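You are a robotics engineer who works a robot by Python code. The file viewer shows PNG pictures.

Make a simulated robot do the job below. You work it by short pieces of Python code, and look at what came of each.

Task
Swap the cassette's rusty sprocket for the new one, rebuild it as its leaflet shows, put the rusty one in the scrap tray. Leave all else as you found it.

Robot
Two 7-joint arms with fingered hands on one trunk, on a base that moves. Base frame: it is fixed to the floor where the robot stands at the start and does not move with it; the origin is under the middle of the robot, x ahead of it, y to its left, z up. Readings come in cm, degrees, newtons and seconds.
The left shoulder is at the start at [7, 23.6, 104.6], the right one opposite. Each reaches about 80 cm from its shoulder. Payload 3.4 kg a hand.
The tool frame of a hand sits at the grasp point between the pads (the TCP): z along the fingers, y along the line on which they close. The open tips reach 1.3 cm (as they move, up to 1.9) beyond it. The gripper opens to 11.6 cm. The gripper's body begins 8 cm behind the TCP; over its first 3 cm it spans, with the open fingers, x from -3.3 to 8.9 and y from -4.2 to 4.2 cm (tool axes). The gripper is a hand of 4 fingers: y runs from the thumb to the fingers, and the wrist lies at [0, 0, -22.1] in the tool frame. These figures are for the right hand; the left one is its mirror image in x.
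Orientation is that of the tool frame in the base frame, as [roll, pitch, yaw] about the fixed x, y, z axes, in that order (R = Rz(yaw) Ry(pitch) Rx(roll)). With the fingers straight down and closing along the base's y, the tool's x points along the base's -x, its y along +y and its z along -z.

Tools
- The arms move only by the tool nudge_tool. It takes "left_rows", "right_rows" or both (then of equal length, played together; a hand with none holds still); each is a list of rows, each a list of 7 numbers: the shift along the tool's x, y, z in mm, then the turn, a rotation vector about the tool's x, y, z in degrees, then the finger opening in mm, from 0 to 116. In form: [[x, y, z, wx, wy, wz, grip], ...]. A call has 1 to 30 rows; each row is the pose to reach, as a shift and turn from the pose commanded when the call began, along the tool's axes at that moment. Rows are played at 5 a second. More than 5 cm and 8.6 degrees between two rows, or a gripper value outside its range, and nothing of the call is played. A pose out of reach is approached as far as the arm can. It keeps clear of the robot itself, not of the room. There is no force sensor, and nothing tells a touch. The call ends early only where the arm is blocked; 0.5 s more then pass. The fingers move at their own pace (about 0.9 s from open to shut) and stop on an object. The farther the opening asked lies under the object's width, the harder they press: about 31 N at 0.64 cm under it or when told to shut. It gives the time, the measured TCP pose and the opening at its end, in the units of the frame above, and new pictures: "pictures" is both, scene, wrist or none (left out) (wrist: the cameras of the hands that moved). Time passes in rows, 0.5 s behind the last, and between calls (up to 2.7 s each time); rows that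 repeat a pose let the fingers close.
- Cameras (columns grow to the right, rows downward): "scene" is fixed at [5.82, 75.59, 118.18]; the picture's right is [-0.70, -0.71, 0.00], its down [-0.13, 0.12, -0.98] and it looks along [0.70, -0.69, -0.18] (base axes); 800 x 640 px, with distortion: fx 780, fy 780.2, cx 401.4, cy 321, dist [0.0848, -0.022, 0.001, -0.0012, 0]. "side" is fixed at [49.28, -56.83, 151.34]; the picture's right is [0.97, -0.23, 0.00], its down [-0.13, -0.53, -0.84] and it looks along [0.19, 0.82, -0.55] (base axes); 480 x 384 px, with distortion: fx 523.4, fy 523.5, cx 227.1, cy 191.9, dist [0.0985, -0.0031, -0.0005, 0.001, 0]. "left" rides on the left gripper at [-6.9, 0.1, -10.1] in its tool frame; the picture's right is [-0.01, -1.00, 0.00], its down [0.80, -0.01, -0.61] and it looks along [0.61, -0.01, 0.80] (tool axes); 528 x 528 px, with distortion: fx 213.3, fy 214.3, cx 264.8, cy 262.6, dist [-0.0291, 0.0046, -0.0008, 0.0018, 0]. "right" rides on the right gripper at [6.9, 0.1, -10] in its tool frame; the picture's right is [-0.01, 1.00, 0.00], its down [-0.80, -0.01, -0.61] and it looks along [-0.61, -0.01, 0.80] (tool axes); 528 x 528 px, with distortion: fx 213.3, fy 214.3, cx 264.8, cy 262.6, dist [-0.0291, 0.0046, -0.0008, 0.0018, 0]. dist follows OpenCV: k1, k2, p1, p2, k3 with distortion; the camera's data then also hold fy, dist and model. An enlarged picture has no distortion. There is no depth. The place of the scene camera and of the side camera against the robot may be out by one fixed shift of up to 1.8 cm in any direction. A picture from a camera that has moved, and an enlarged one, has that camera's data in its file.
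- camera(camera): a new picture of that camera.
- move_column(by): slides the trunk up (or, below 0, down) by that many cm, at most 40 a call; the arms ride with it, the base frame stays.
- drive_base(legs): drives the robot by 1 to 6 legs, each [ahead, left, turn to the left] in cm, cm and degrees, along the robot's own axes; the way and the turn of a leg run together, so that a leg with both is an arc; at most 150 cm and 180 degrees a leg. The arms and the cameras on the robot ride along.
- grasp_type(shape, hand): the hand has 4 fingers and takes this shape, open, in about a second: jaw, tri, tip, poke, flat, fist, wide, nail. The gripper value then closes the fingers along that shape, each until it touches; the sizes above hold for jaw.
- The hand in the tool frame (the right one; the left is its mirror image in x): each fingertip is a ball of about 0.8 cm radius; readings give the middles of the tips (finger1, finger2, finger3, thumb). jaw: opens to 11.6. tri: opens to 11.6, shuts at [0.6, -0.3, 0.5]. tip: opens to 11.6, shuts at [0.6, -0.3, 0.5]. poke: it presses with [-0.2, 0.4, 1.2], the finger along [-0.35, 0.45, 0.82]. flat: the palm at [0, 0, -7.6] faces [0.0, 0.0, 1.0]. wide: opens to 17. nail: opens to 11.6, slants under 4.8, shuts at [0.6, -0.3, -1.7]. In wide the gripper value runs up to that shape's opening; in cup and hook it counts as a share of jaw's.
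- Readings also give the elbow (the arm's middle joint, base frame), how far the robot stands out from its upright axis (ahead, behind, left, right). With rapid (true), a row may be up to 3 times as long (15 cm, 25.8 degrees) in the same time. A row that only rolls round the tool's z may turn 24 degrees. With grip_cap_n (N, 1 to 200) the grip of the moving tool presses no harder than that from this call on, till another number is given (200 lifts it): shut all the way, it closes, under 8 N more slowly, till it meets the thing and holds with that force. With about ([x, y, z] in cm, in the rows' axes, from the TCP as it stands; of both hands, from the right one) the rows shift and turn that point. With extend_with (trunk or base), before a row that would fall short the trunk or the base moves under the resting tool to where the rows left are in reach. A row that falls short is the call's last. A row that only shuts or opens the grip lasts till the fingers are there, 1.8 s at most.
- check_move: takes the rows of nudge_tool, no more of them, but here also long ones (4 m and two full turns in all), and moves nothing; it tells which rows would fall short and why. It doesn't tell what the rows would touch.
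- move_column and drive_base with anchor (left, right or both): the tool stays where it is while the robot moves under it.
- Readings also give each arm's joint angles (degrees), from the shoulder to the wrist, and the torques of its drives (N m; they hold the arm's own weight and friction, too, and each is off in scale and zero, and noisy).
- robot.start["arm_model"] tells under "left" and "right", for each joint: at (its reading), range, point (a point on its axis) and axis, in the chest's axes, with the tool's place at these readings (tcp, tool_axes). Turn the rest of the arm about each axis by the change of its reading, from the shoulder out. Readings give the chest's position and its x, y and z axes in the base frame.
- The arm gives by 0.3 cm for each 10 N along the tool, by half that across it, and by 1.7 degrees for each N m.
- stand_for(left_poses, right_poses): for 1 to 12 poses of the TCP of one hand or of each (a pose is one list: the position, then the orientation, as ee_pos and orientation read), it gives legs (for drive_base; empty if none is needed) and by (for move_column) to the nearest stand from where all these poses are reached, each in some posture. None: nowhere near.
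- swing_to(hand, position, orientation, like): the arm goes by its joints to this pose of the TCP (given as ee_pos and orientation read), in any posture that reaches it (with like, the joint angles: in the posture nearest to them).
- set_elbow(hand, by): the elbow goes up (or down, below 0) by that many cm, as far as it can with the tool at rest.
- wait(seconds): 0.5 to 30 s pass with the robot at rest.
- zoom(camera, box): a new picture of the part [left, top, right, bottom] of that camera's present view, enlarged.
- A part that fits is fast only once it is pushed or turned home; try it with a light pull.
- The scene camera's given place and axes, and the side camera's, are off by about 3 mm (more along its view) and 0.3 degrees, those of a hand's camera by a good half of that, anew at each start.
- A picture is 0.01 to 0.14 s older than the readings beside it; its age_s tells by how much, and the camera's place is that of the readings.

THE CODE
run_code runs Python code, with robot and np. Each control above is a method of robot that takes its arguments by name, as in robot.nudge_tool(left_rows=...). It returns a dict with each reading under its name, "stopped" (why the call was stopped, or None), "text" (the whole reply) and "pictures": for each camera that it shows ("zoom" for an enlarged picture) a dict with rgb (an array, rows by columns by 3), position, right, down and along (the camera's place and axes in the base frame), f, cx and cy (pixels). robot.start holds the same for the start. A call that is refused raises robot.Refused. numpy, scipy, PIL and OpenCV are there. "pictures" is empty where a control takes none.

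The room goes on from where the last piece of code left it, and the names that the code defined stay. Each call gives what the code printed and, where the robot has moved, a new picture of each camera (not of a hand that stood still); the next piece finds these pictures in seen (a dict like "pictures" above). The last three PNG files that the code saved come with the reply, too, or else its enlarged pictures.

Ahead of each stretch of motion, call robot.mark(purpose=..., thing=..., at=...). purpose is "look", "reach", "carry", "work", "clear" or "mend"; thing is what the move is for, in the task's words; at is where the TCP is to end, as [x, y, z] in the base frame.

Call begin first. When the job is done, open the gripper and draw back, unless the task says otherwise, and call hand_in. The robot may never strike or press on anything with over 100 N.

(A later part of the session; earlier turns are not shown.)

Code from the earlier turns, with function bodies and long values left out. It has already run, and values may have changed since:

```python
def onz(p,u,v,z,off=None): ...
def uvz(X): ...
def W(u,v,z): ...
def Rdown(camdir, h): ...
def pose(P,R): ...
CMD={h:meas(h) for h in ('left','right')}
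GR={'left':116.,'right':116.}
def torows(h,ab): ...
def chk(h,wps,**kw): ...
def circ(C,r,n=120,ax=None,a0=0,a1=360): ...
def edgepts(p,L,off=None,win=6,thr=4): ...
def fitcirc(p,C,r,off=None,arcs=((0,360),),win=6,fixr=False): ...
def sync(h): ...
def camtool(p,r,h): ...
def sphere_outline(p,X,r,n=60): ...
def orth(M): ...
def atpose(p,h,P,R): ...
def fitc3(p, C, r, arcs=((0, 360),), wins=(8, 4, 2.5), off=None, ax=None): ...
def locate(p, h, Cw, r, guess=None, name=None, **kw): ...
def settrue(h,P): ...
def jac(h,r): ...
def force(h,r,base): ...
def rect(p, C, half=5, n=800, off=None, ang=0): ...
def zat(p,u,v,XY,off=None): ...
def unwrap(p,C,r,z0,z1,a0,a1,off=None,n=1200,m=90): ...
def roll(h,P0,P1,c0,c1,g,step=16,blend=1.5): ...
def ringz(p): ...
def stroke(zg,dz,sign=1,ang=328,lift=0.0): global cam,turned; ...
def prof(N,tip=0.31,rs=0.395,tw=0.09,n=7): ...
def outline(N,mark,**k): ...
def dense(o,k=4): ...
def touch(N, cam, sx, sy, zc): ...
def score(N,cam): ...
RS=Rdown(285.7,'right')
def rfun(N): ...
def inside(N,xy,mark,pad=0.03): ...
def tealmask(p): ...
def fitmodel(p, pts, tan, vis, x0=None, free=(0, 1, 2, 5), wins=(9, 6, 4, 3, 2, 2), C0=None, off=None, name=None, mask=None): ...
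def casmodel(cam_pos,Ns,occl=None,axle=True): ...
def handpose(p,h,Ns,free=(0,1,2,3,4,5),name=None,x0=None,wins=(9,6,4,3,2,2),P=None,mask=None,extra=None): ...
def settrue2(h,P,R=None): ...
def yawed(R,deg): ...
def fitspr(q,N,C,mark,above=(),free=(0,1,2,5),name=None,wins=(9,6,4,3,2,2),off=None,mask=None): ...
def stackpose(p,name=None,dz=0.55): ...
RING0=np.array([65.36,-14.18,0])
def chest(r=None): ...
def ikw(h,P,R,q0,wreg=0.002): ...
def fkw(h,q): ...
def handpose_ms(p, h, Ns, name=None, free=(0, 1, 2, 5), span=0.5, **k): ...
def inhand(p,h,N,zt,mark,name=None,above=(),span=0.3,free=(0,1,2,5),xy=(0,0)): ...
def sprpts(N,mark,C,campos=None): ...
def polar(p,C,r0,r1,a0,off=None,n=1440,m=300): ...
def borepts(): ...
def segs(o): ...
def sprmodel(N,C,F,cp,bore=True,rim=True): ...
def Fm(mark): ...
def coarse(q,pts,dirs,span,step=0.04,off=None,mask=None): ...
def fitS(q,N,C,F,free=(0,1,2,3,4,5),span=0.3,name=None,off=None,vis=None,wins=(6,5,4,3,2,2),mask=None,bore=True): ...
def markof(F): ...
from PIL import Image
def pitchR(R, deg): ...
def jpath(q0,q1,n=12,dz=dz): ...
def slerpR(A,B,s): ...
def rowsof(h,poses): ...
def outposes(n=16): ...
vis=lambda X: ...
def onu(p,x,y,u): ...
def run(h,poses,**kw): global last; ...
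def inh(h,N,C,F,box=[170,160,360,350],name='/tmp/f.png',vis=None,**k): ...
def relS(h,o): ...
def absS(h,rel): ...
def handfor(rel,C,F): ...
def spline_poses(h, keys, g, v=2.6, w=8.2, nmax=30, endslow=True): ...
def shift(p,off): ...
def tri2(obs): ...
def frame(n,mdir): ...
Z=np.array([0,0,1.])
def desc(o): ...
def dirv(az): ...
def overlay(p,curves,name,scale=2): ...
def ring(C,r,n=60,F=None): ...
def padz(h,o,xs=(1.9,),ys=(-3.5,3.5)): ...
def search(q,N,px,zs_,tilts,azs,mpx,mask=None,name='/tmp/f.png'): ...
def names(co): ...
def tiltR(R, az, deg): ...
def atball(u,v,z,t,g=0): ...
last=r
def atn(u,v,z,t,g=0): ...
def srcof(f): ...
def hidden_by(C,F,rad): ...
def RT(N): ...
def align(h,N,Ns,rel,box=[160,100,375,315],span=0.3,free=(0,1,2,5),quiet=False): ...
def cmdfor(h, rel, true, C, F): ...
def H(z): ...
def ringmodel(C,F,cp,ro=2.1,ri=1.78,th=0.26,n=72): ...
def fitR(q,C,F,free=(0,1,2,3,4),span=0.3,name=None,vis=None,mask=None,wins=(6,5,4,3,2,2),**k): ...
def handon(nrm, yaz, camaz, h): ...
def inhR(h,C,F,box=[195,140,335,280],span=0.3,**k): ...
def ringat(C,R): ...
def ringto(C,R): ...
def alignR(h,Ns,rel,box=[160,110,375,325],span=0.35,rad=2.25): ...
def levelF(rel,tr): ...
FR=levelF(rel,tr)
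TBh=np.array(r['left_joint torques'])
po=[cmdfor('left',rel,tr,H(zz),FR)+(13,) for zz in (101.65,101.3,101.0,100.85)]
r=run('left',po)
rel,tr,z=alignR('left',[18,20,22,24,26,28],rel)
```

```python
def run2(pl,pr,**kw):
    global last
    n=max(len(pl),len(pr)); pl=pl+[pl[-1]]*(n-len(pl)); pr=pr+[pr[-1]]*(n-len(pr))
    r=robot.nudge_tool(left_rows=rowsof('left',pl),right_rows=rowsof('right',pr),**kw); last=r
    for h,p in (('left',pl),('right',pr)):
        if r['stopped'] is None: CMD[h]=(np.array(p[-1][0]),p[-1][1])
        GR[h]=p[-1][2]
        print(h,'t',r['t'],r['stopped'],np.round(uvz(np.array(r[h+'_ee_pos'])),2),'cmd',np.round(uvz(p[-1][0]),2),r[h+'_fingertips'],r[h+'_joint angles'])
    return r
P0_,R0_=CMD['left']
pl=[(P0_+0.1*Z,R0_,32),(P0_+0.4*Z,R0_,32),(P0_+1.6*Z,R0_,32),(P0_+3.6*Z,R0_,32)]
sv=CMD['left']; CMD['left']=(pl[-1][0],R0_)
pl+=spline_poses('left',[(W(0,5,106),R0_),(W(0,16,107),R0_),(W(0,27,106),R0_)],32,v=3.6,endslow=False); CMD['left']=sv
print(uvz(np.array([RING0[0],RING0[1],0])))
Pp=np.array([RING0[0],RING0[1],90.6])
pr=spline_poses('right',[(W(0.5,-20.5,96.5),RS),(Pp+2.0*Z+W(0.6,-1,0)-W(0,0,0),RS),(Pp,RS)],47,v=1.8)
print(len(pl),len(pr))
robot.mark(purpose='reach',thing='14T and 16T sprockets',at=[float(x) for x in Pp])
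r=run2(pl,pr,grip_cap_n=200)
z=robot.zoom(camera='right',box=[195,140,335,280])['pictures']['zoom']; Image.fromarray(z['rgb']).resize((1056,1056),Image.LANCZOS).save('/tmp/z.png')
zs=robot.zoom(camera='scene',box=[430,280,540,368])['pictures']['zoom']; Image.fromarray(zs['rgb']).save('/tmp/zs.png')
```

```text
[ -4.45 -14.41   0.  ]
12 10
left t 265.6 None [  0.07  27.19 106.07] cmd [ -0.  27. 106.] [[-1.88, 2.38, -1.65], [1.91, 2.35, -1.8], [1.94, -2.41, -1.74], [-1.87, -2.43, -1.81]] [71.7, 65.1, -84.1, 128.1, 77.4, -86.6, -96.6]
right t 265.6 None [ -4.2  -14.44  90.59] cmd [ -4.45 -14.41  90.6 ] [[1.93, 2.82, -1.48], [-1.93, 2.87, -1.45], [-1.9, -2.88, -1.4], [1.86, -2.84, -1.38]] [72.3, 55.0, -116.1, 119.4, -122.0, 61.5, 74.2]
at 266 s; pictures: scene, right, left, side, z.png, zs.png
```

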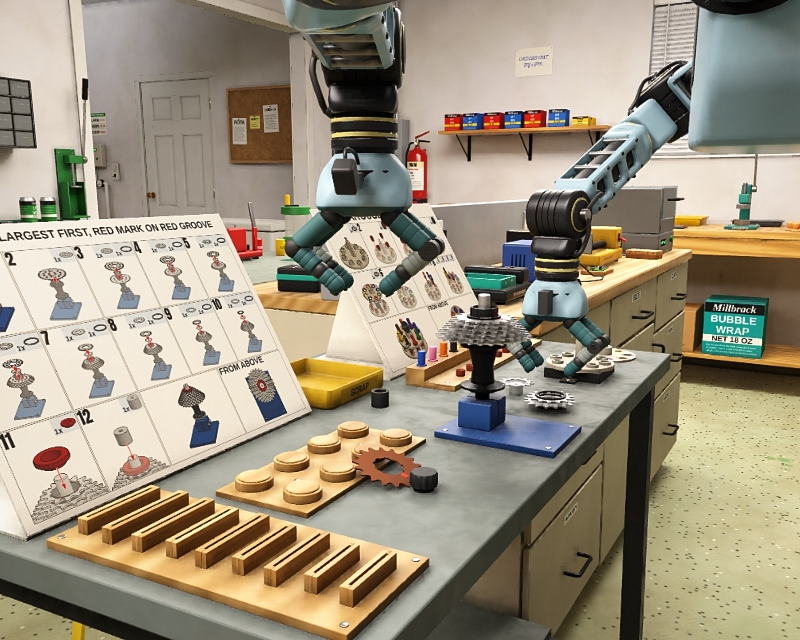

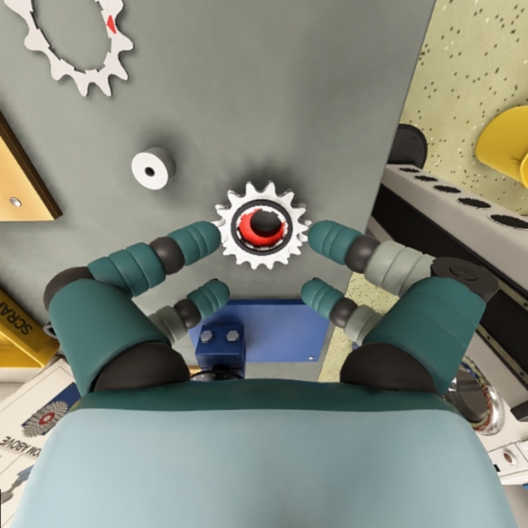

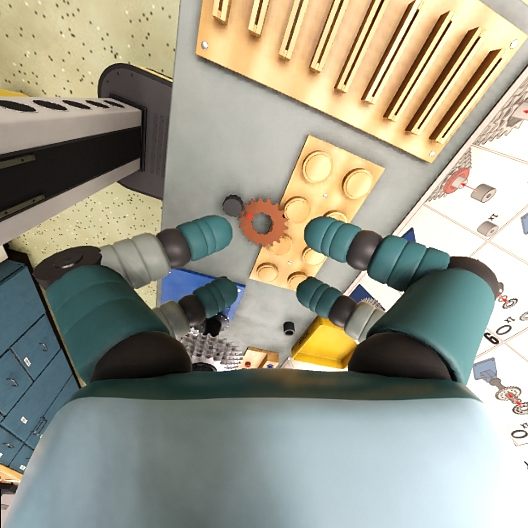

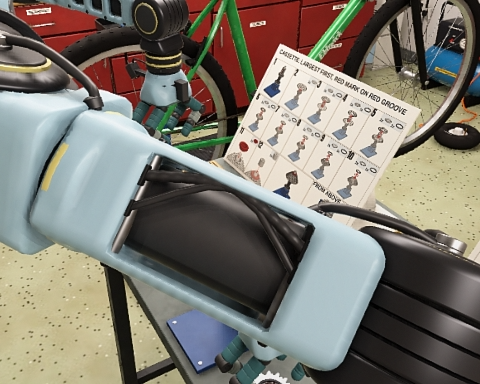

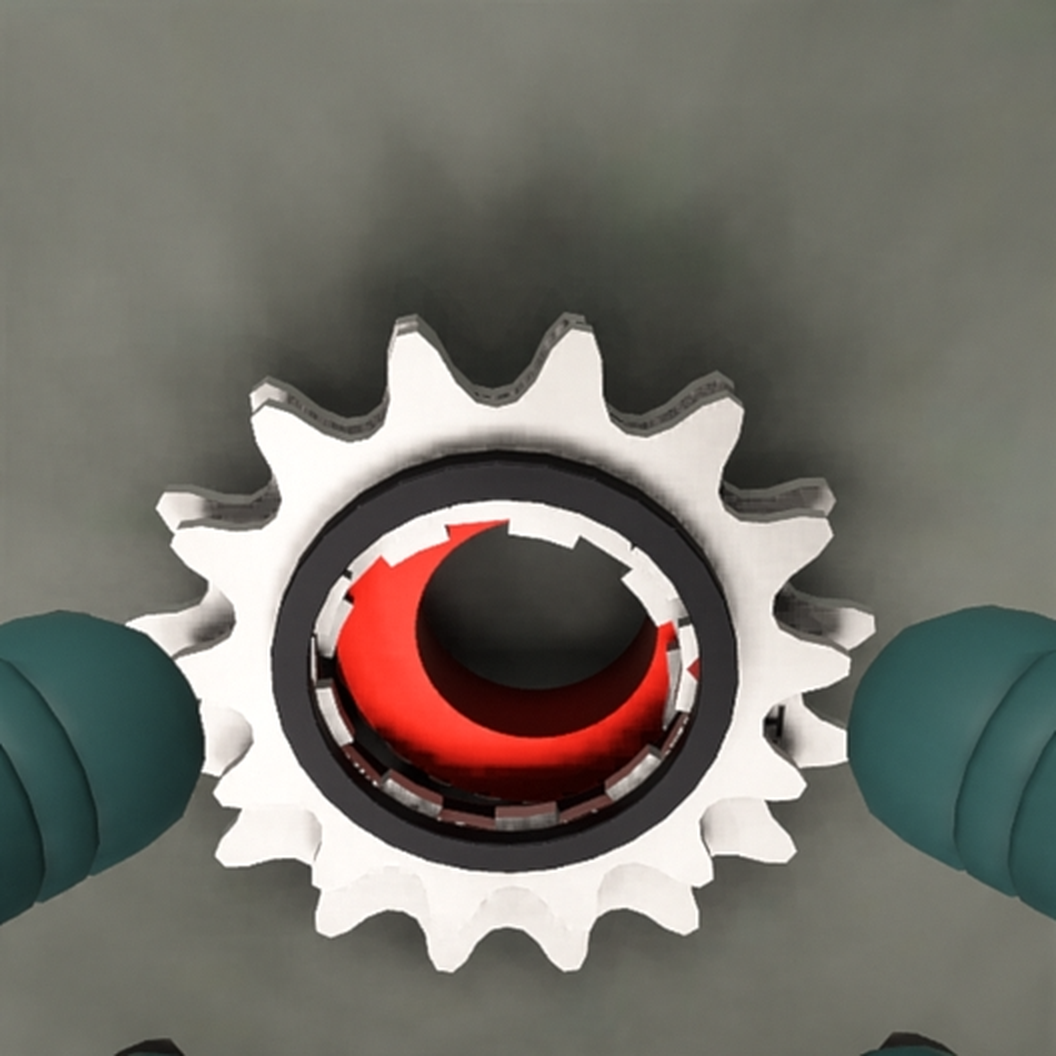

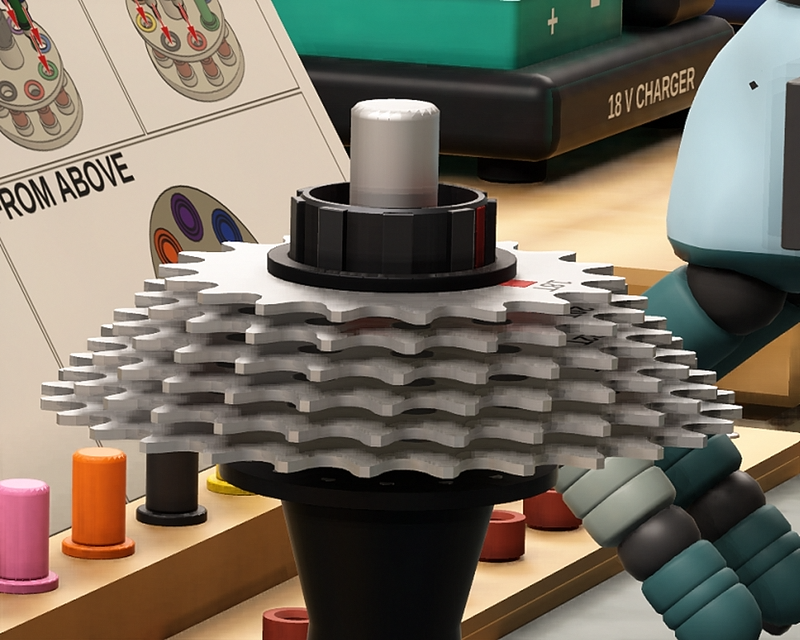

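```python
q=atpose(z,'right',*CMD['right']); m=tealmask(z)
c14=onz(q,510/2,652/2,87.6)
o14=fitS(q,14,c14,Fm(196),span=0.3,mask=m,bore=False,name='/tmp/f.png'); desc(o14)
oA=fitR(q,onz(q,505/2,660/2,87.85),np.eye(3),free=(0,1,2),span=0.2,ri=1.76,name='/tmp/f2.png'); desc(oA)
def visout(o,N):
    def f(pts):
        cp=np.array(q['position']); d=pts-cp; ok=np.ones(len(pts),bool)
        for dzz in (0,0.18):
            X=cp+d*((o[0][2]-dzz-cp[2])/d[:,2])[:,None]
            ok&=~inside(N,(X-o[0])[:,:2],markof(o[1]),pad=0.05)
        return ok
    return f
o16=fitS(q,16,o14[0]-0.44*Z,Fm(196),span=0.3,mask=m,bore=False,vis=visout(o14,14),name='/tmp/f3.png'); desc(o16)
```

```text
C [ -4.22 -14.39  87.69] tilt 1.3 down az(uv) 72 mark az(base) 196.3 (0.49, 301)
C [ -4.22 -14.33  87.83] tilt 0.0 down az(uv) 0 mark az(base) 0.0 (0.31, 181)
C [ -4.16 -13.91  87.2 ] tilt 0.9 down az(uv) 67 mark az(base) 196.0 (0.49, 256)
at 266 s; pictures: f.png, f2.png, f3.png
```

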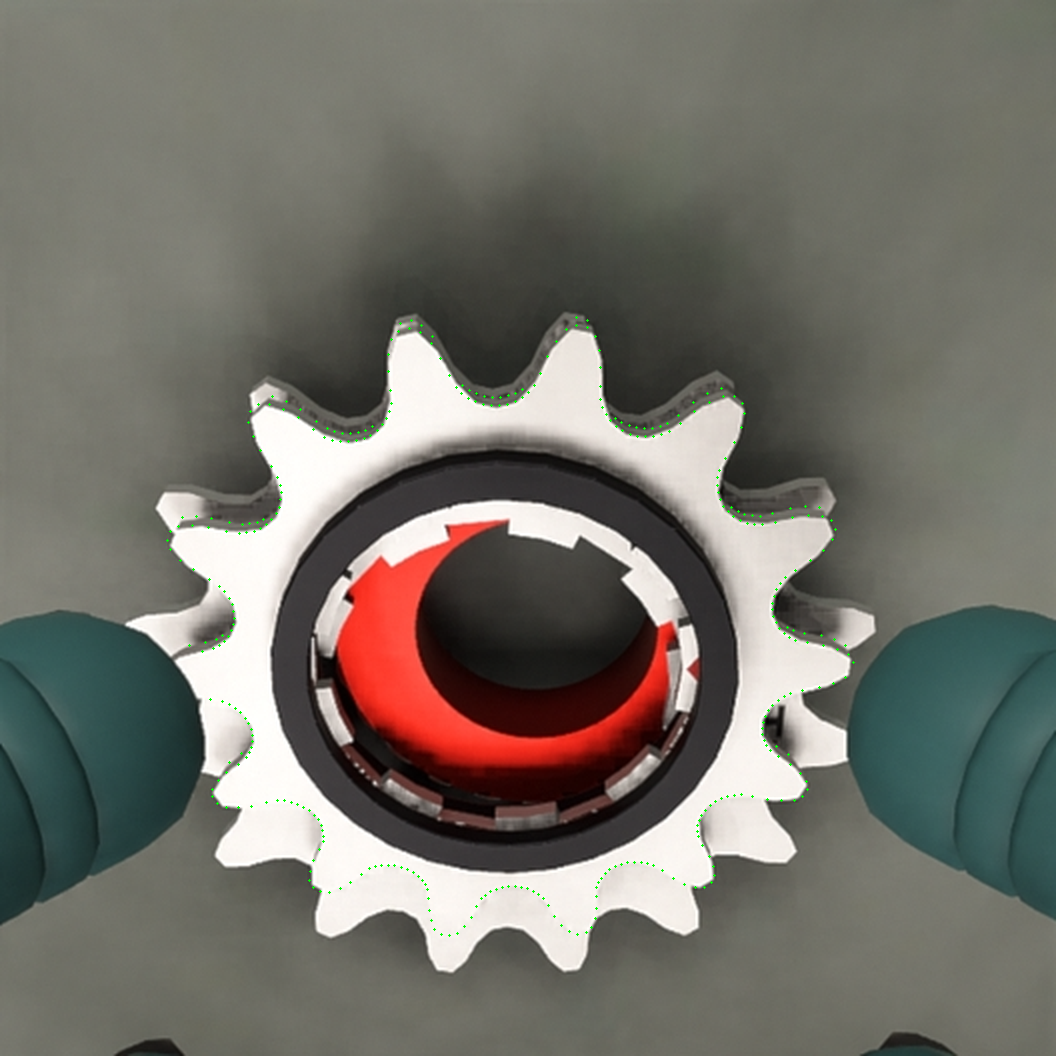

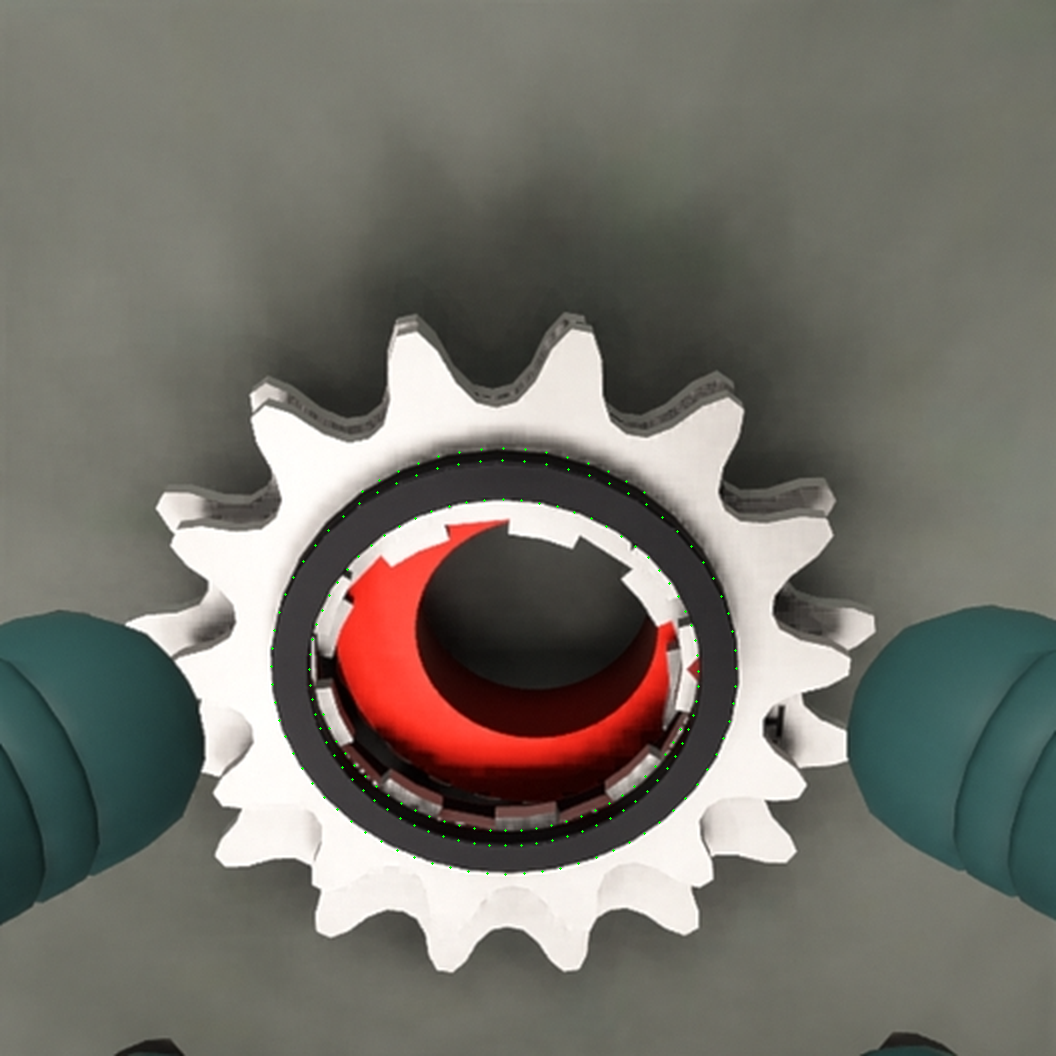

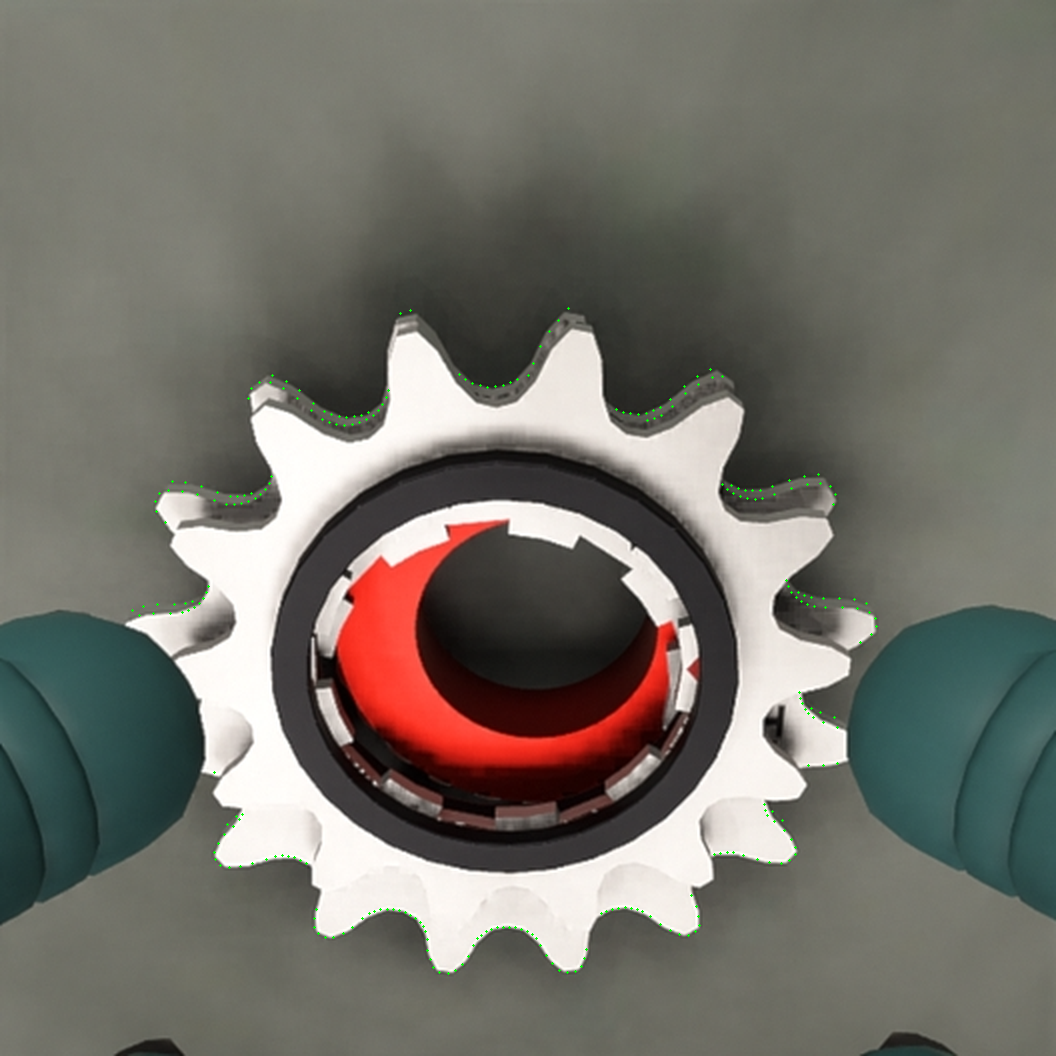

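```python
C14=o14[0]*np.array([1,1,0]); z14=87.64
R14=Rdown(196.3+90,'right')
TBr=np.array(last['right_joint torques'])
robot.mark(purpose='reach',thing='14T sprocket',at=[float(x) for x in C14+(z14-1.0)*Z])
r=run('right',[(C14+(z14+d)*Z,R14,47) for d in (1.8,0.7,-0.1,-0.6,-0.9,-1.05)])
print(force('right',r,TBr))
def inh2(h,N,C,F,box=[180,165,350,335],**k):
    return inh(h,N,C,F,box=box,**k)
o,z=inh2('right',14,o14[0],Fm(196.3),span=0.4,bore=False)
```

```text
t 267.1 stopped None uvz [ -4.1  -14.3   86.83] cmd [ -4.22 -14.39  86.59] w 4.6 
 tips [[1.93, 2.82, -1.48], [-1.93, 2.87, -1.45], [-1.9, -2.88, -1.4], [1.86, -2.84, -1.38]] 
 q [67.7, 51.1, -116.6, 112.5, -124.5, 57.4, 73.7] tq [6.2, 1.0, 5.34, -0.1, 0.1, 0.02, -0.05]
[ 0.23  1.34 -9.92 -0.08  0.07 -0.  ]
in tool frame [ 0.048 -0.019 -0.795] normal [-0.01   0.003 -1.   ] mark [0.005 1.    0.003] (0.47, 284)
at 267 s; pictures: scene, right, side, f.png
```

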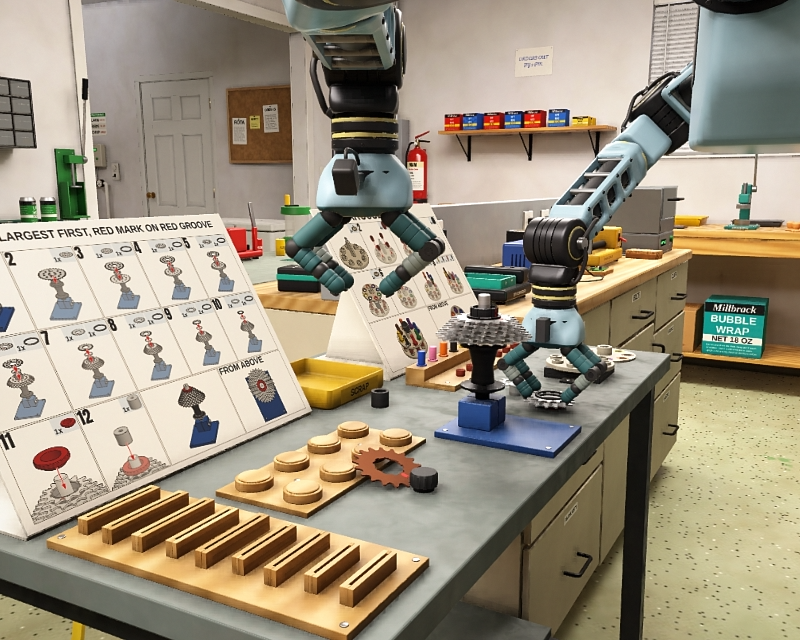

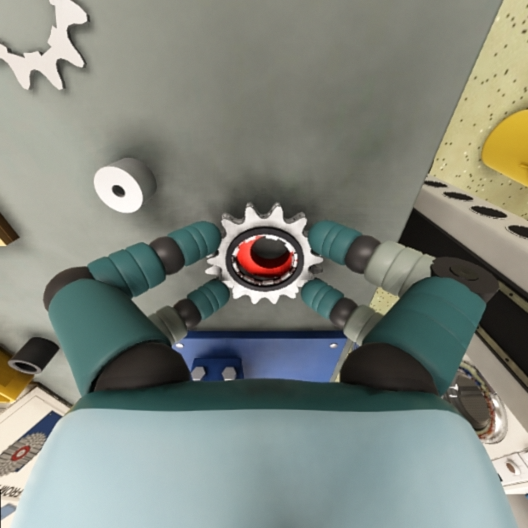

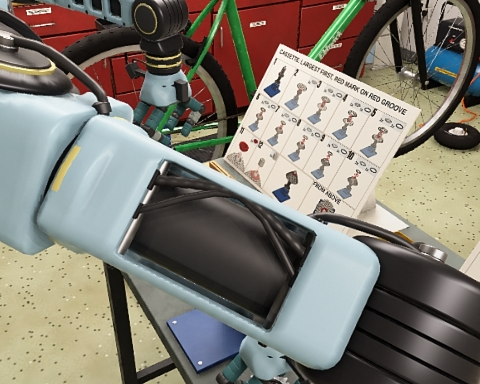

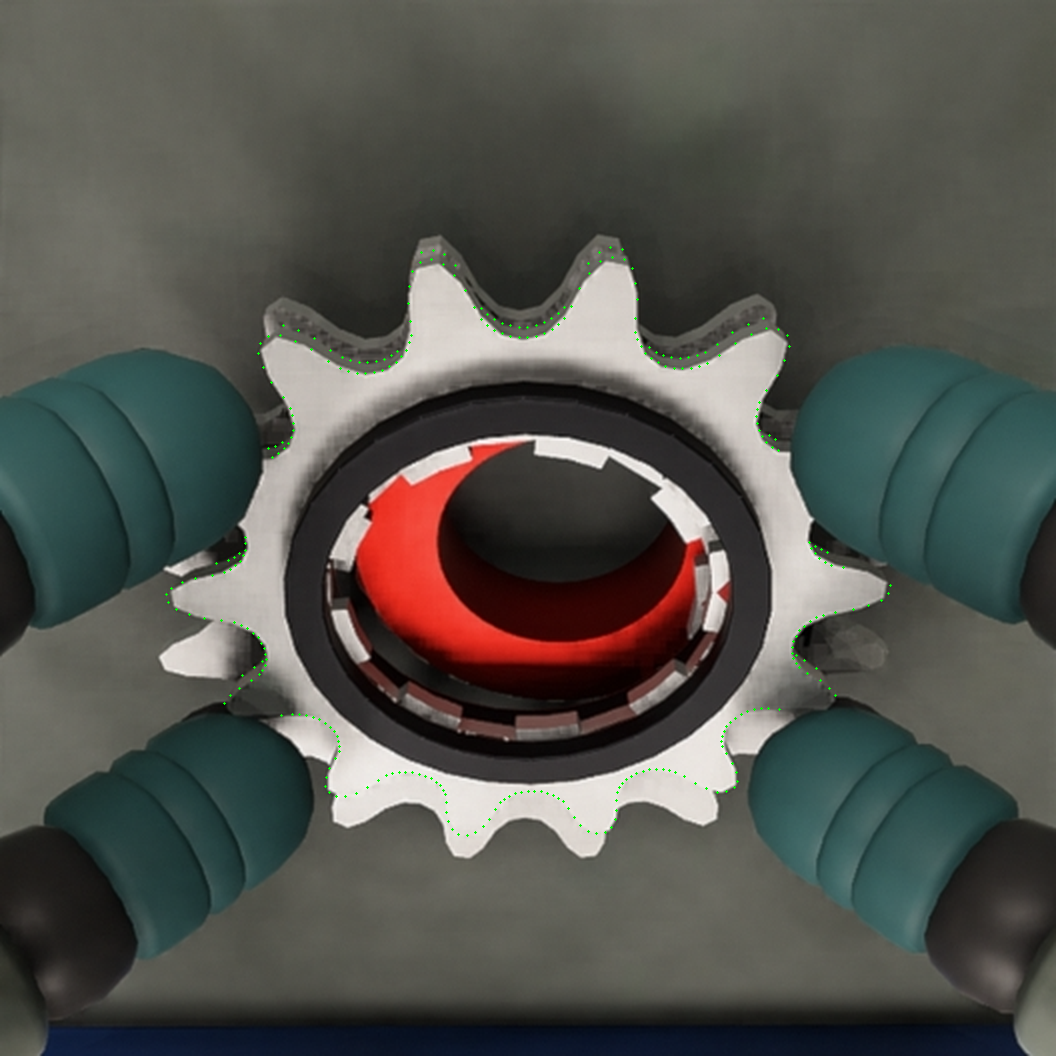

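```python
Pc=CMD['right'][0]+R14@np.array([0.03,0,0])
r=run('right',[(Pc,R14,0),(Pc-0.1*Z,R14,0),(Pc-0.15*Z,R14,0),(Pc-0.15*Z,R14,0)],grip_cap_n=9)
print(force('right',r,TBr))
o,z=inh2('right',14,o[0],o[1],span=0.3,bore=False)
rel=relS('right',o)
robot.mark(purpose='carry',thing='14T sprocket',at=[float(x) for x in Pc+1.0*Z])
r=run('right',[(Pc+d*Z,R14,0) for d in (0.05,0.25,0.6,1.0)])
o,z=inh2('right',14,*absS('right',rel),span=0.3,bore=False)
```

```text
t 268.1 stopped None uvz [ -3.98 -14.3   86.8 ] cmd [ -4.22 -14.42  86.44] w 4.25 
 tips [[1.9, 2.72, -1.49], [-1.91, 2.7, -1.48], [-1.91, -2.66, -1.47], [1.84, -2.7, -1.47]] 
 q [67.5, 51.1, -116.5, 112.3, -124.6, 57.3, 73.7] tq [5.48, 0.86, 5.04, -0.22, 0.14, -0.03, -0.15]
[ -0.07   1.54 -11.83  -0.07   0.1    0.09]
in tool frame [ 0.031 -0.001 -0.888] normal [-0.01   0.001 -1.   ] mark [0.007 1.    0.001] (0.48, 264)
t 269.4 stopped None uvz [ -4.02 -14.5   87.65] cmd [ -4.22 -14.42  87.59] w 4.25 
 tips [[1.9, 2.72, -1.49], [-1.91, 2.7, -1.48], [-1.91, -2.66, -1.47], [1.84, -2.7, -1.47]] 
 q [68.3, 52.2, -116.2, 114.1, -124.3, 58.5, 73.7] tq [8.25, 1.98, 6.75, 1.65, 0.1, 0.19, -0.18]
in tool frame [ 0.019  0.004 -0.868] normal [-0.003  0.004 -1.   ] mark [0.006 1.    0.004] (0.49, 260)
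at 269 s; pictures: scene, right, side, f.png
```

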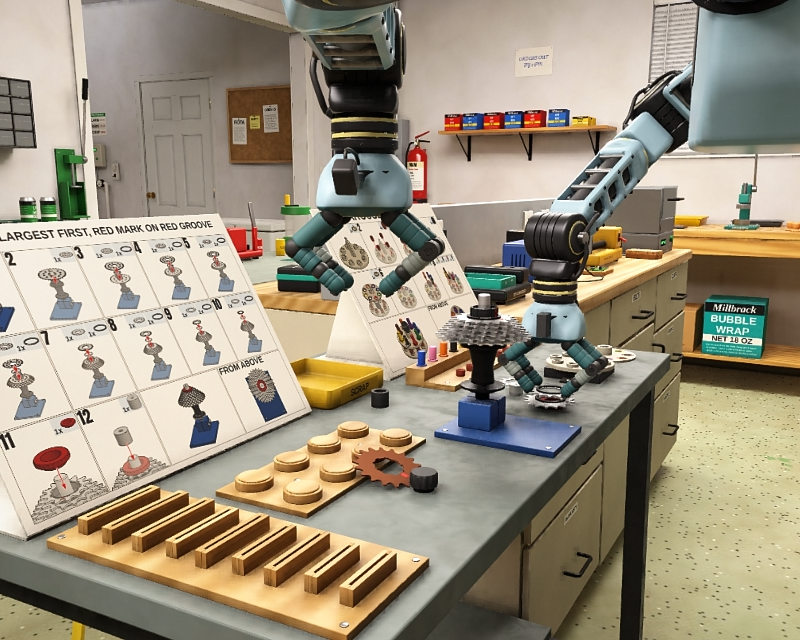

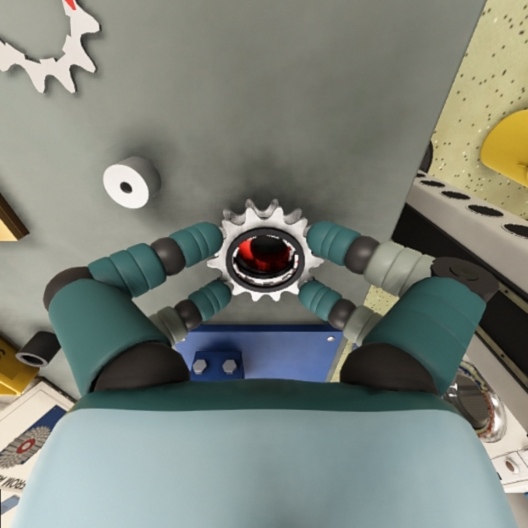

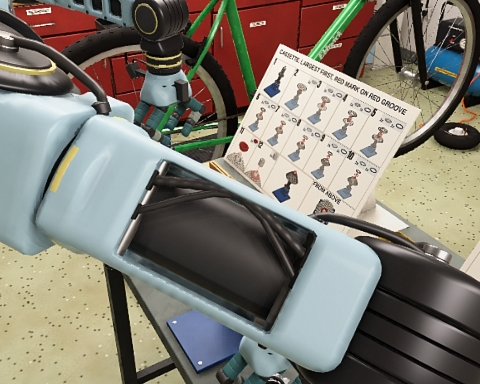

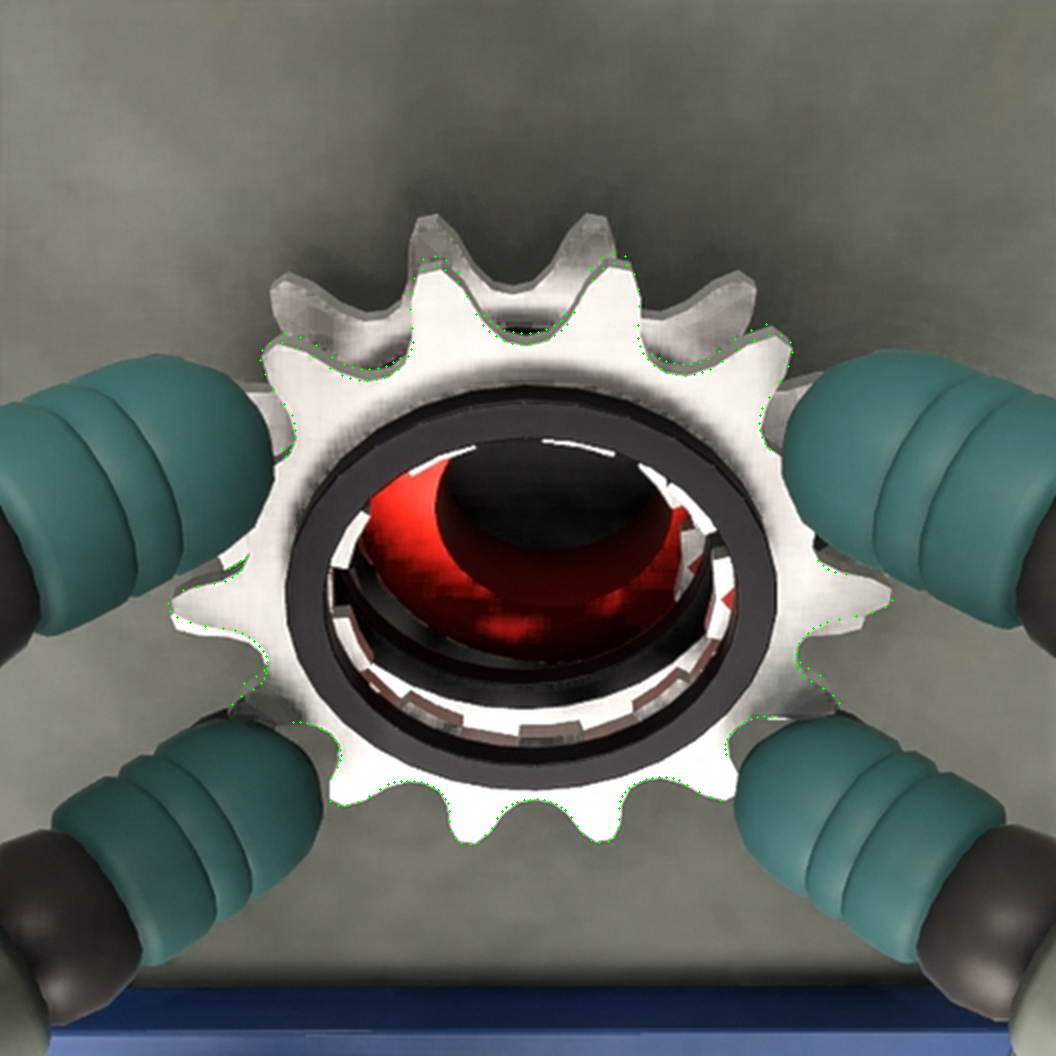

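```python
rel=relS('right',o)
PK=W(-5.6,-22.0,0)
po=spline_poses('right',[(W(-4.6,-16.5,87.9),R14),(W(-5.4,-20.9,87.3),R14),(PK+86.3*Z,R14)],0,v=1.8)+[(PK+85.85*Z,R14,0),(PK+85.62*Z,R14,0)]
robot.mark(purpose='carry',thing='14T sprocket',at=[float(x) for x in po[-1][0]])
r=run('right',po)
print(force('right',r,TBr))
o,z=inh2('right',14,*absS('right',rel),span=0.3,bore=False)
```

```text
t 271.3 stopped None uvz [ -5.42 -22.06  85.52] cmd [ -5.6  -22.    85.62] w 4.22 
 tips [[1.9, 2.72, -1.49], [-1.91, 2.7, -1.48], [-1.91, -2.66, -1.47], [1.84, -2.7, -1.47]] 
 q [67.1, 63.4, -119.6, 112.1, -125.2, 50.4, 63.2] tq [6.45, 2.11, 6.29, 0.79, 0.06, 0.04, -0.04]
[ 0.09  0.46 -6.81  0.05  0.02 -0.01]
in tool frame [ 0.041  0.002 -0.9  ] normal [-0.009  0.002 -1.   ] mark [0.007 1.    0.002] (0.48, 259)
at 271 s; pictures: scene, right, side, f.png
```

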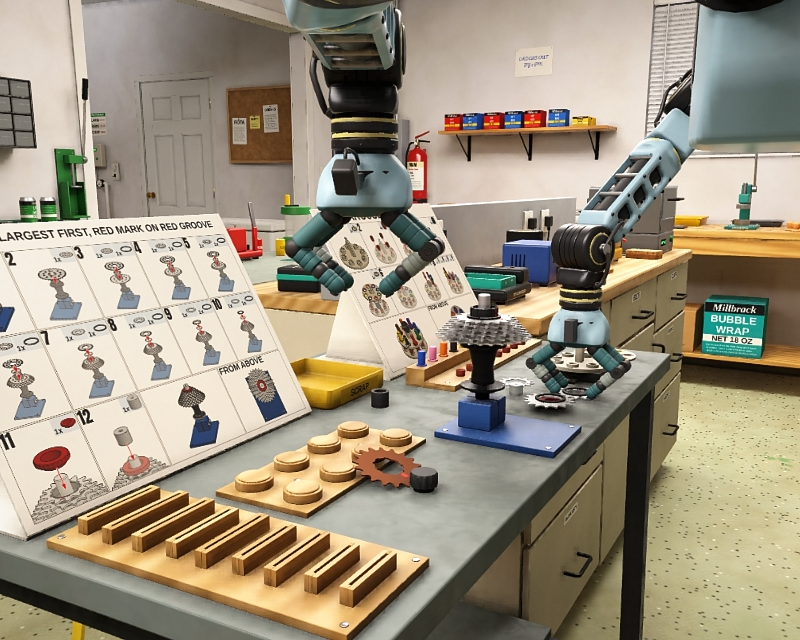

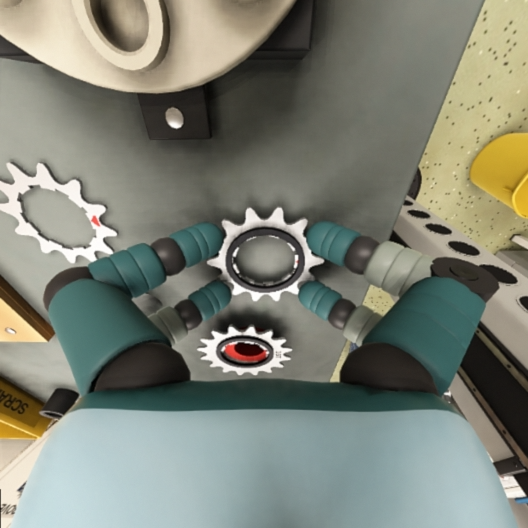

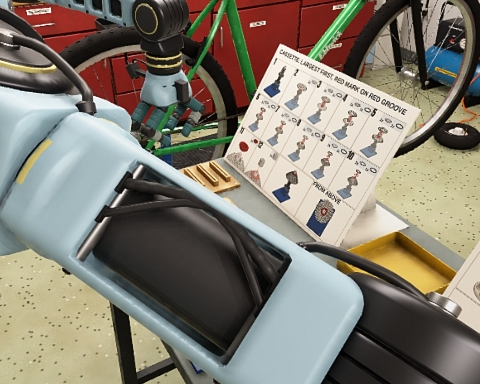

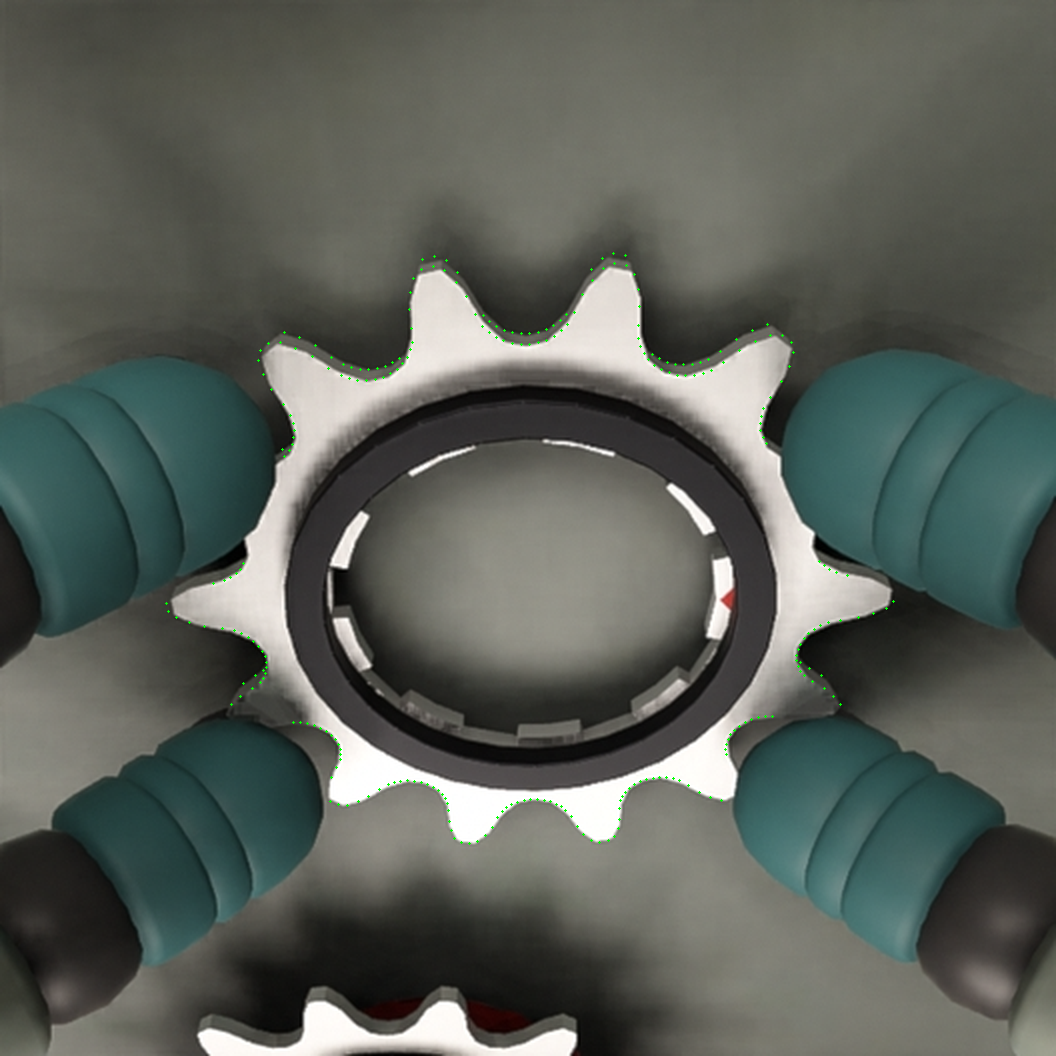

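```python
P0_=CMD['right'][0]; C16=o16[0]*np.array([1,1,0])
R16=Rdown(196.0+90,'right')
robot.mark(purpose='reach',thing='16T sprocket',at=[float(x) for x in C16+88.6*Z])
po=[(P0_+0.05*Z,R14,47),(P0_+0.15*Z,R14,47),(P0_+1.2*Z,R14,47)]
sv=CMD['right']; CMD['right']=(po[-1][0],R14)
po+=spline_poses('right',[(W(-5.3,-20.3,88.8),R14),(W(-4.4,-15.5,89.1),R16),(C16+88.6*Z,R16)],54,v=2.2); CMD['right']=sv
r=run('right',po,grip_cap_n=200)
z=robot.zoom(camera='right',box=[185,150,345,310])['pictures']['zoom']; q=atpose(z,'right',*CMD['right']); m=tealmask(z)
o16=fitS(q,16,o16[0],Fm(196),span=0.3,mask=m,bore=False,name='/tmp/f.png'); desc(o16)
oB=fitR(q,o16[0]+0.26*Z,np.eye(3),free=(0,1),span=0.8,ri=1.76,name='/tmp/f2.png'); desc(oB)
```

```text
t 273.9 stopped None uvz [ -3.92 -14.03  88.57] cmd [ -4.16 -13.91  88.6 ] w 5.46 
 tips [[1.9, 3.31, -1.02], [-1.93, 3.33, -1.06], [-1.85, -3.38, -0.88], [1.97, -3.42, -0.91]] 
 q [69.0, 52.2, -115.5, 115.3, -123.5, 59.9, 74.0] tq [7.46, 0.8, 6.96, 1.19, -0.03, 0.06, -0.07]
C [ -4.12 -13.76  87.24] tilt 1.1 down az(uv) 78 mark az(base) 195.9 (0.48, 386)
C [ -4.17 -14.21  87.5 ] tilt 0.0 down az(uv) 0 mark az(base) 0.0 (0.49, 176)
at 274 s; pictures: scene, right, side, f.png, f2.png
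```

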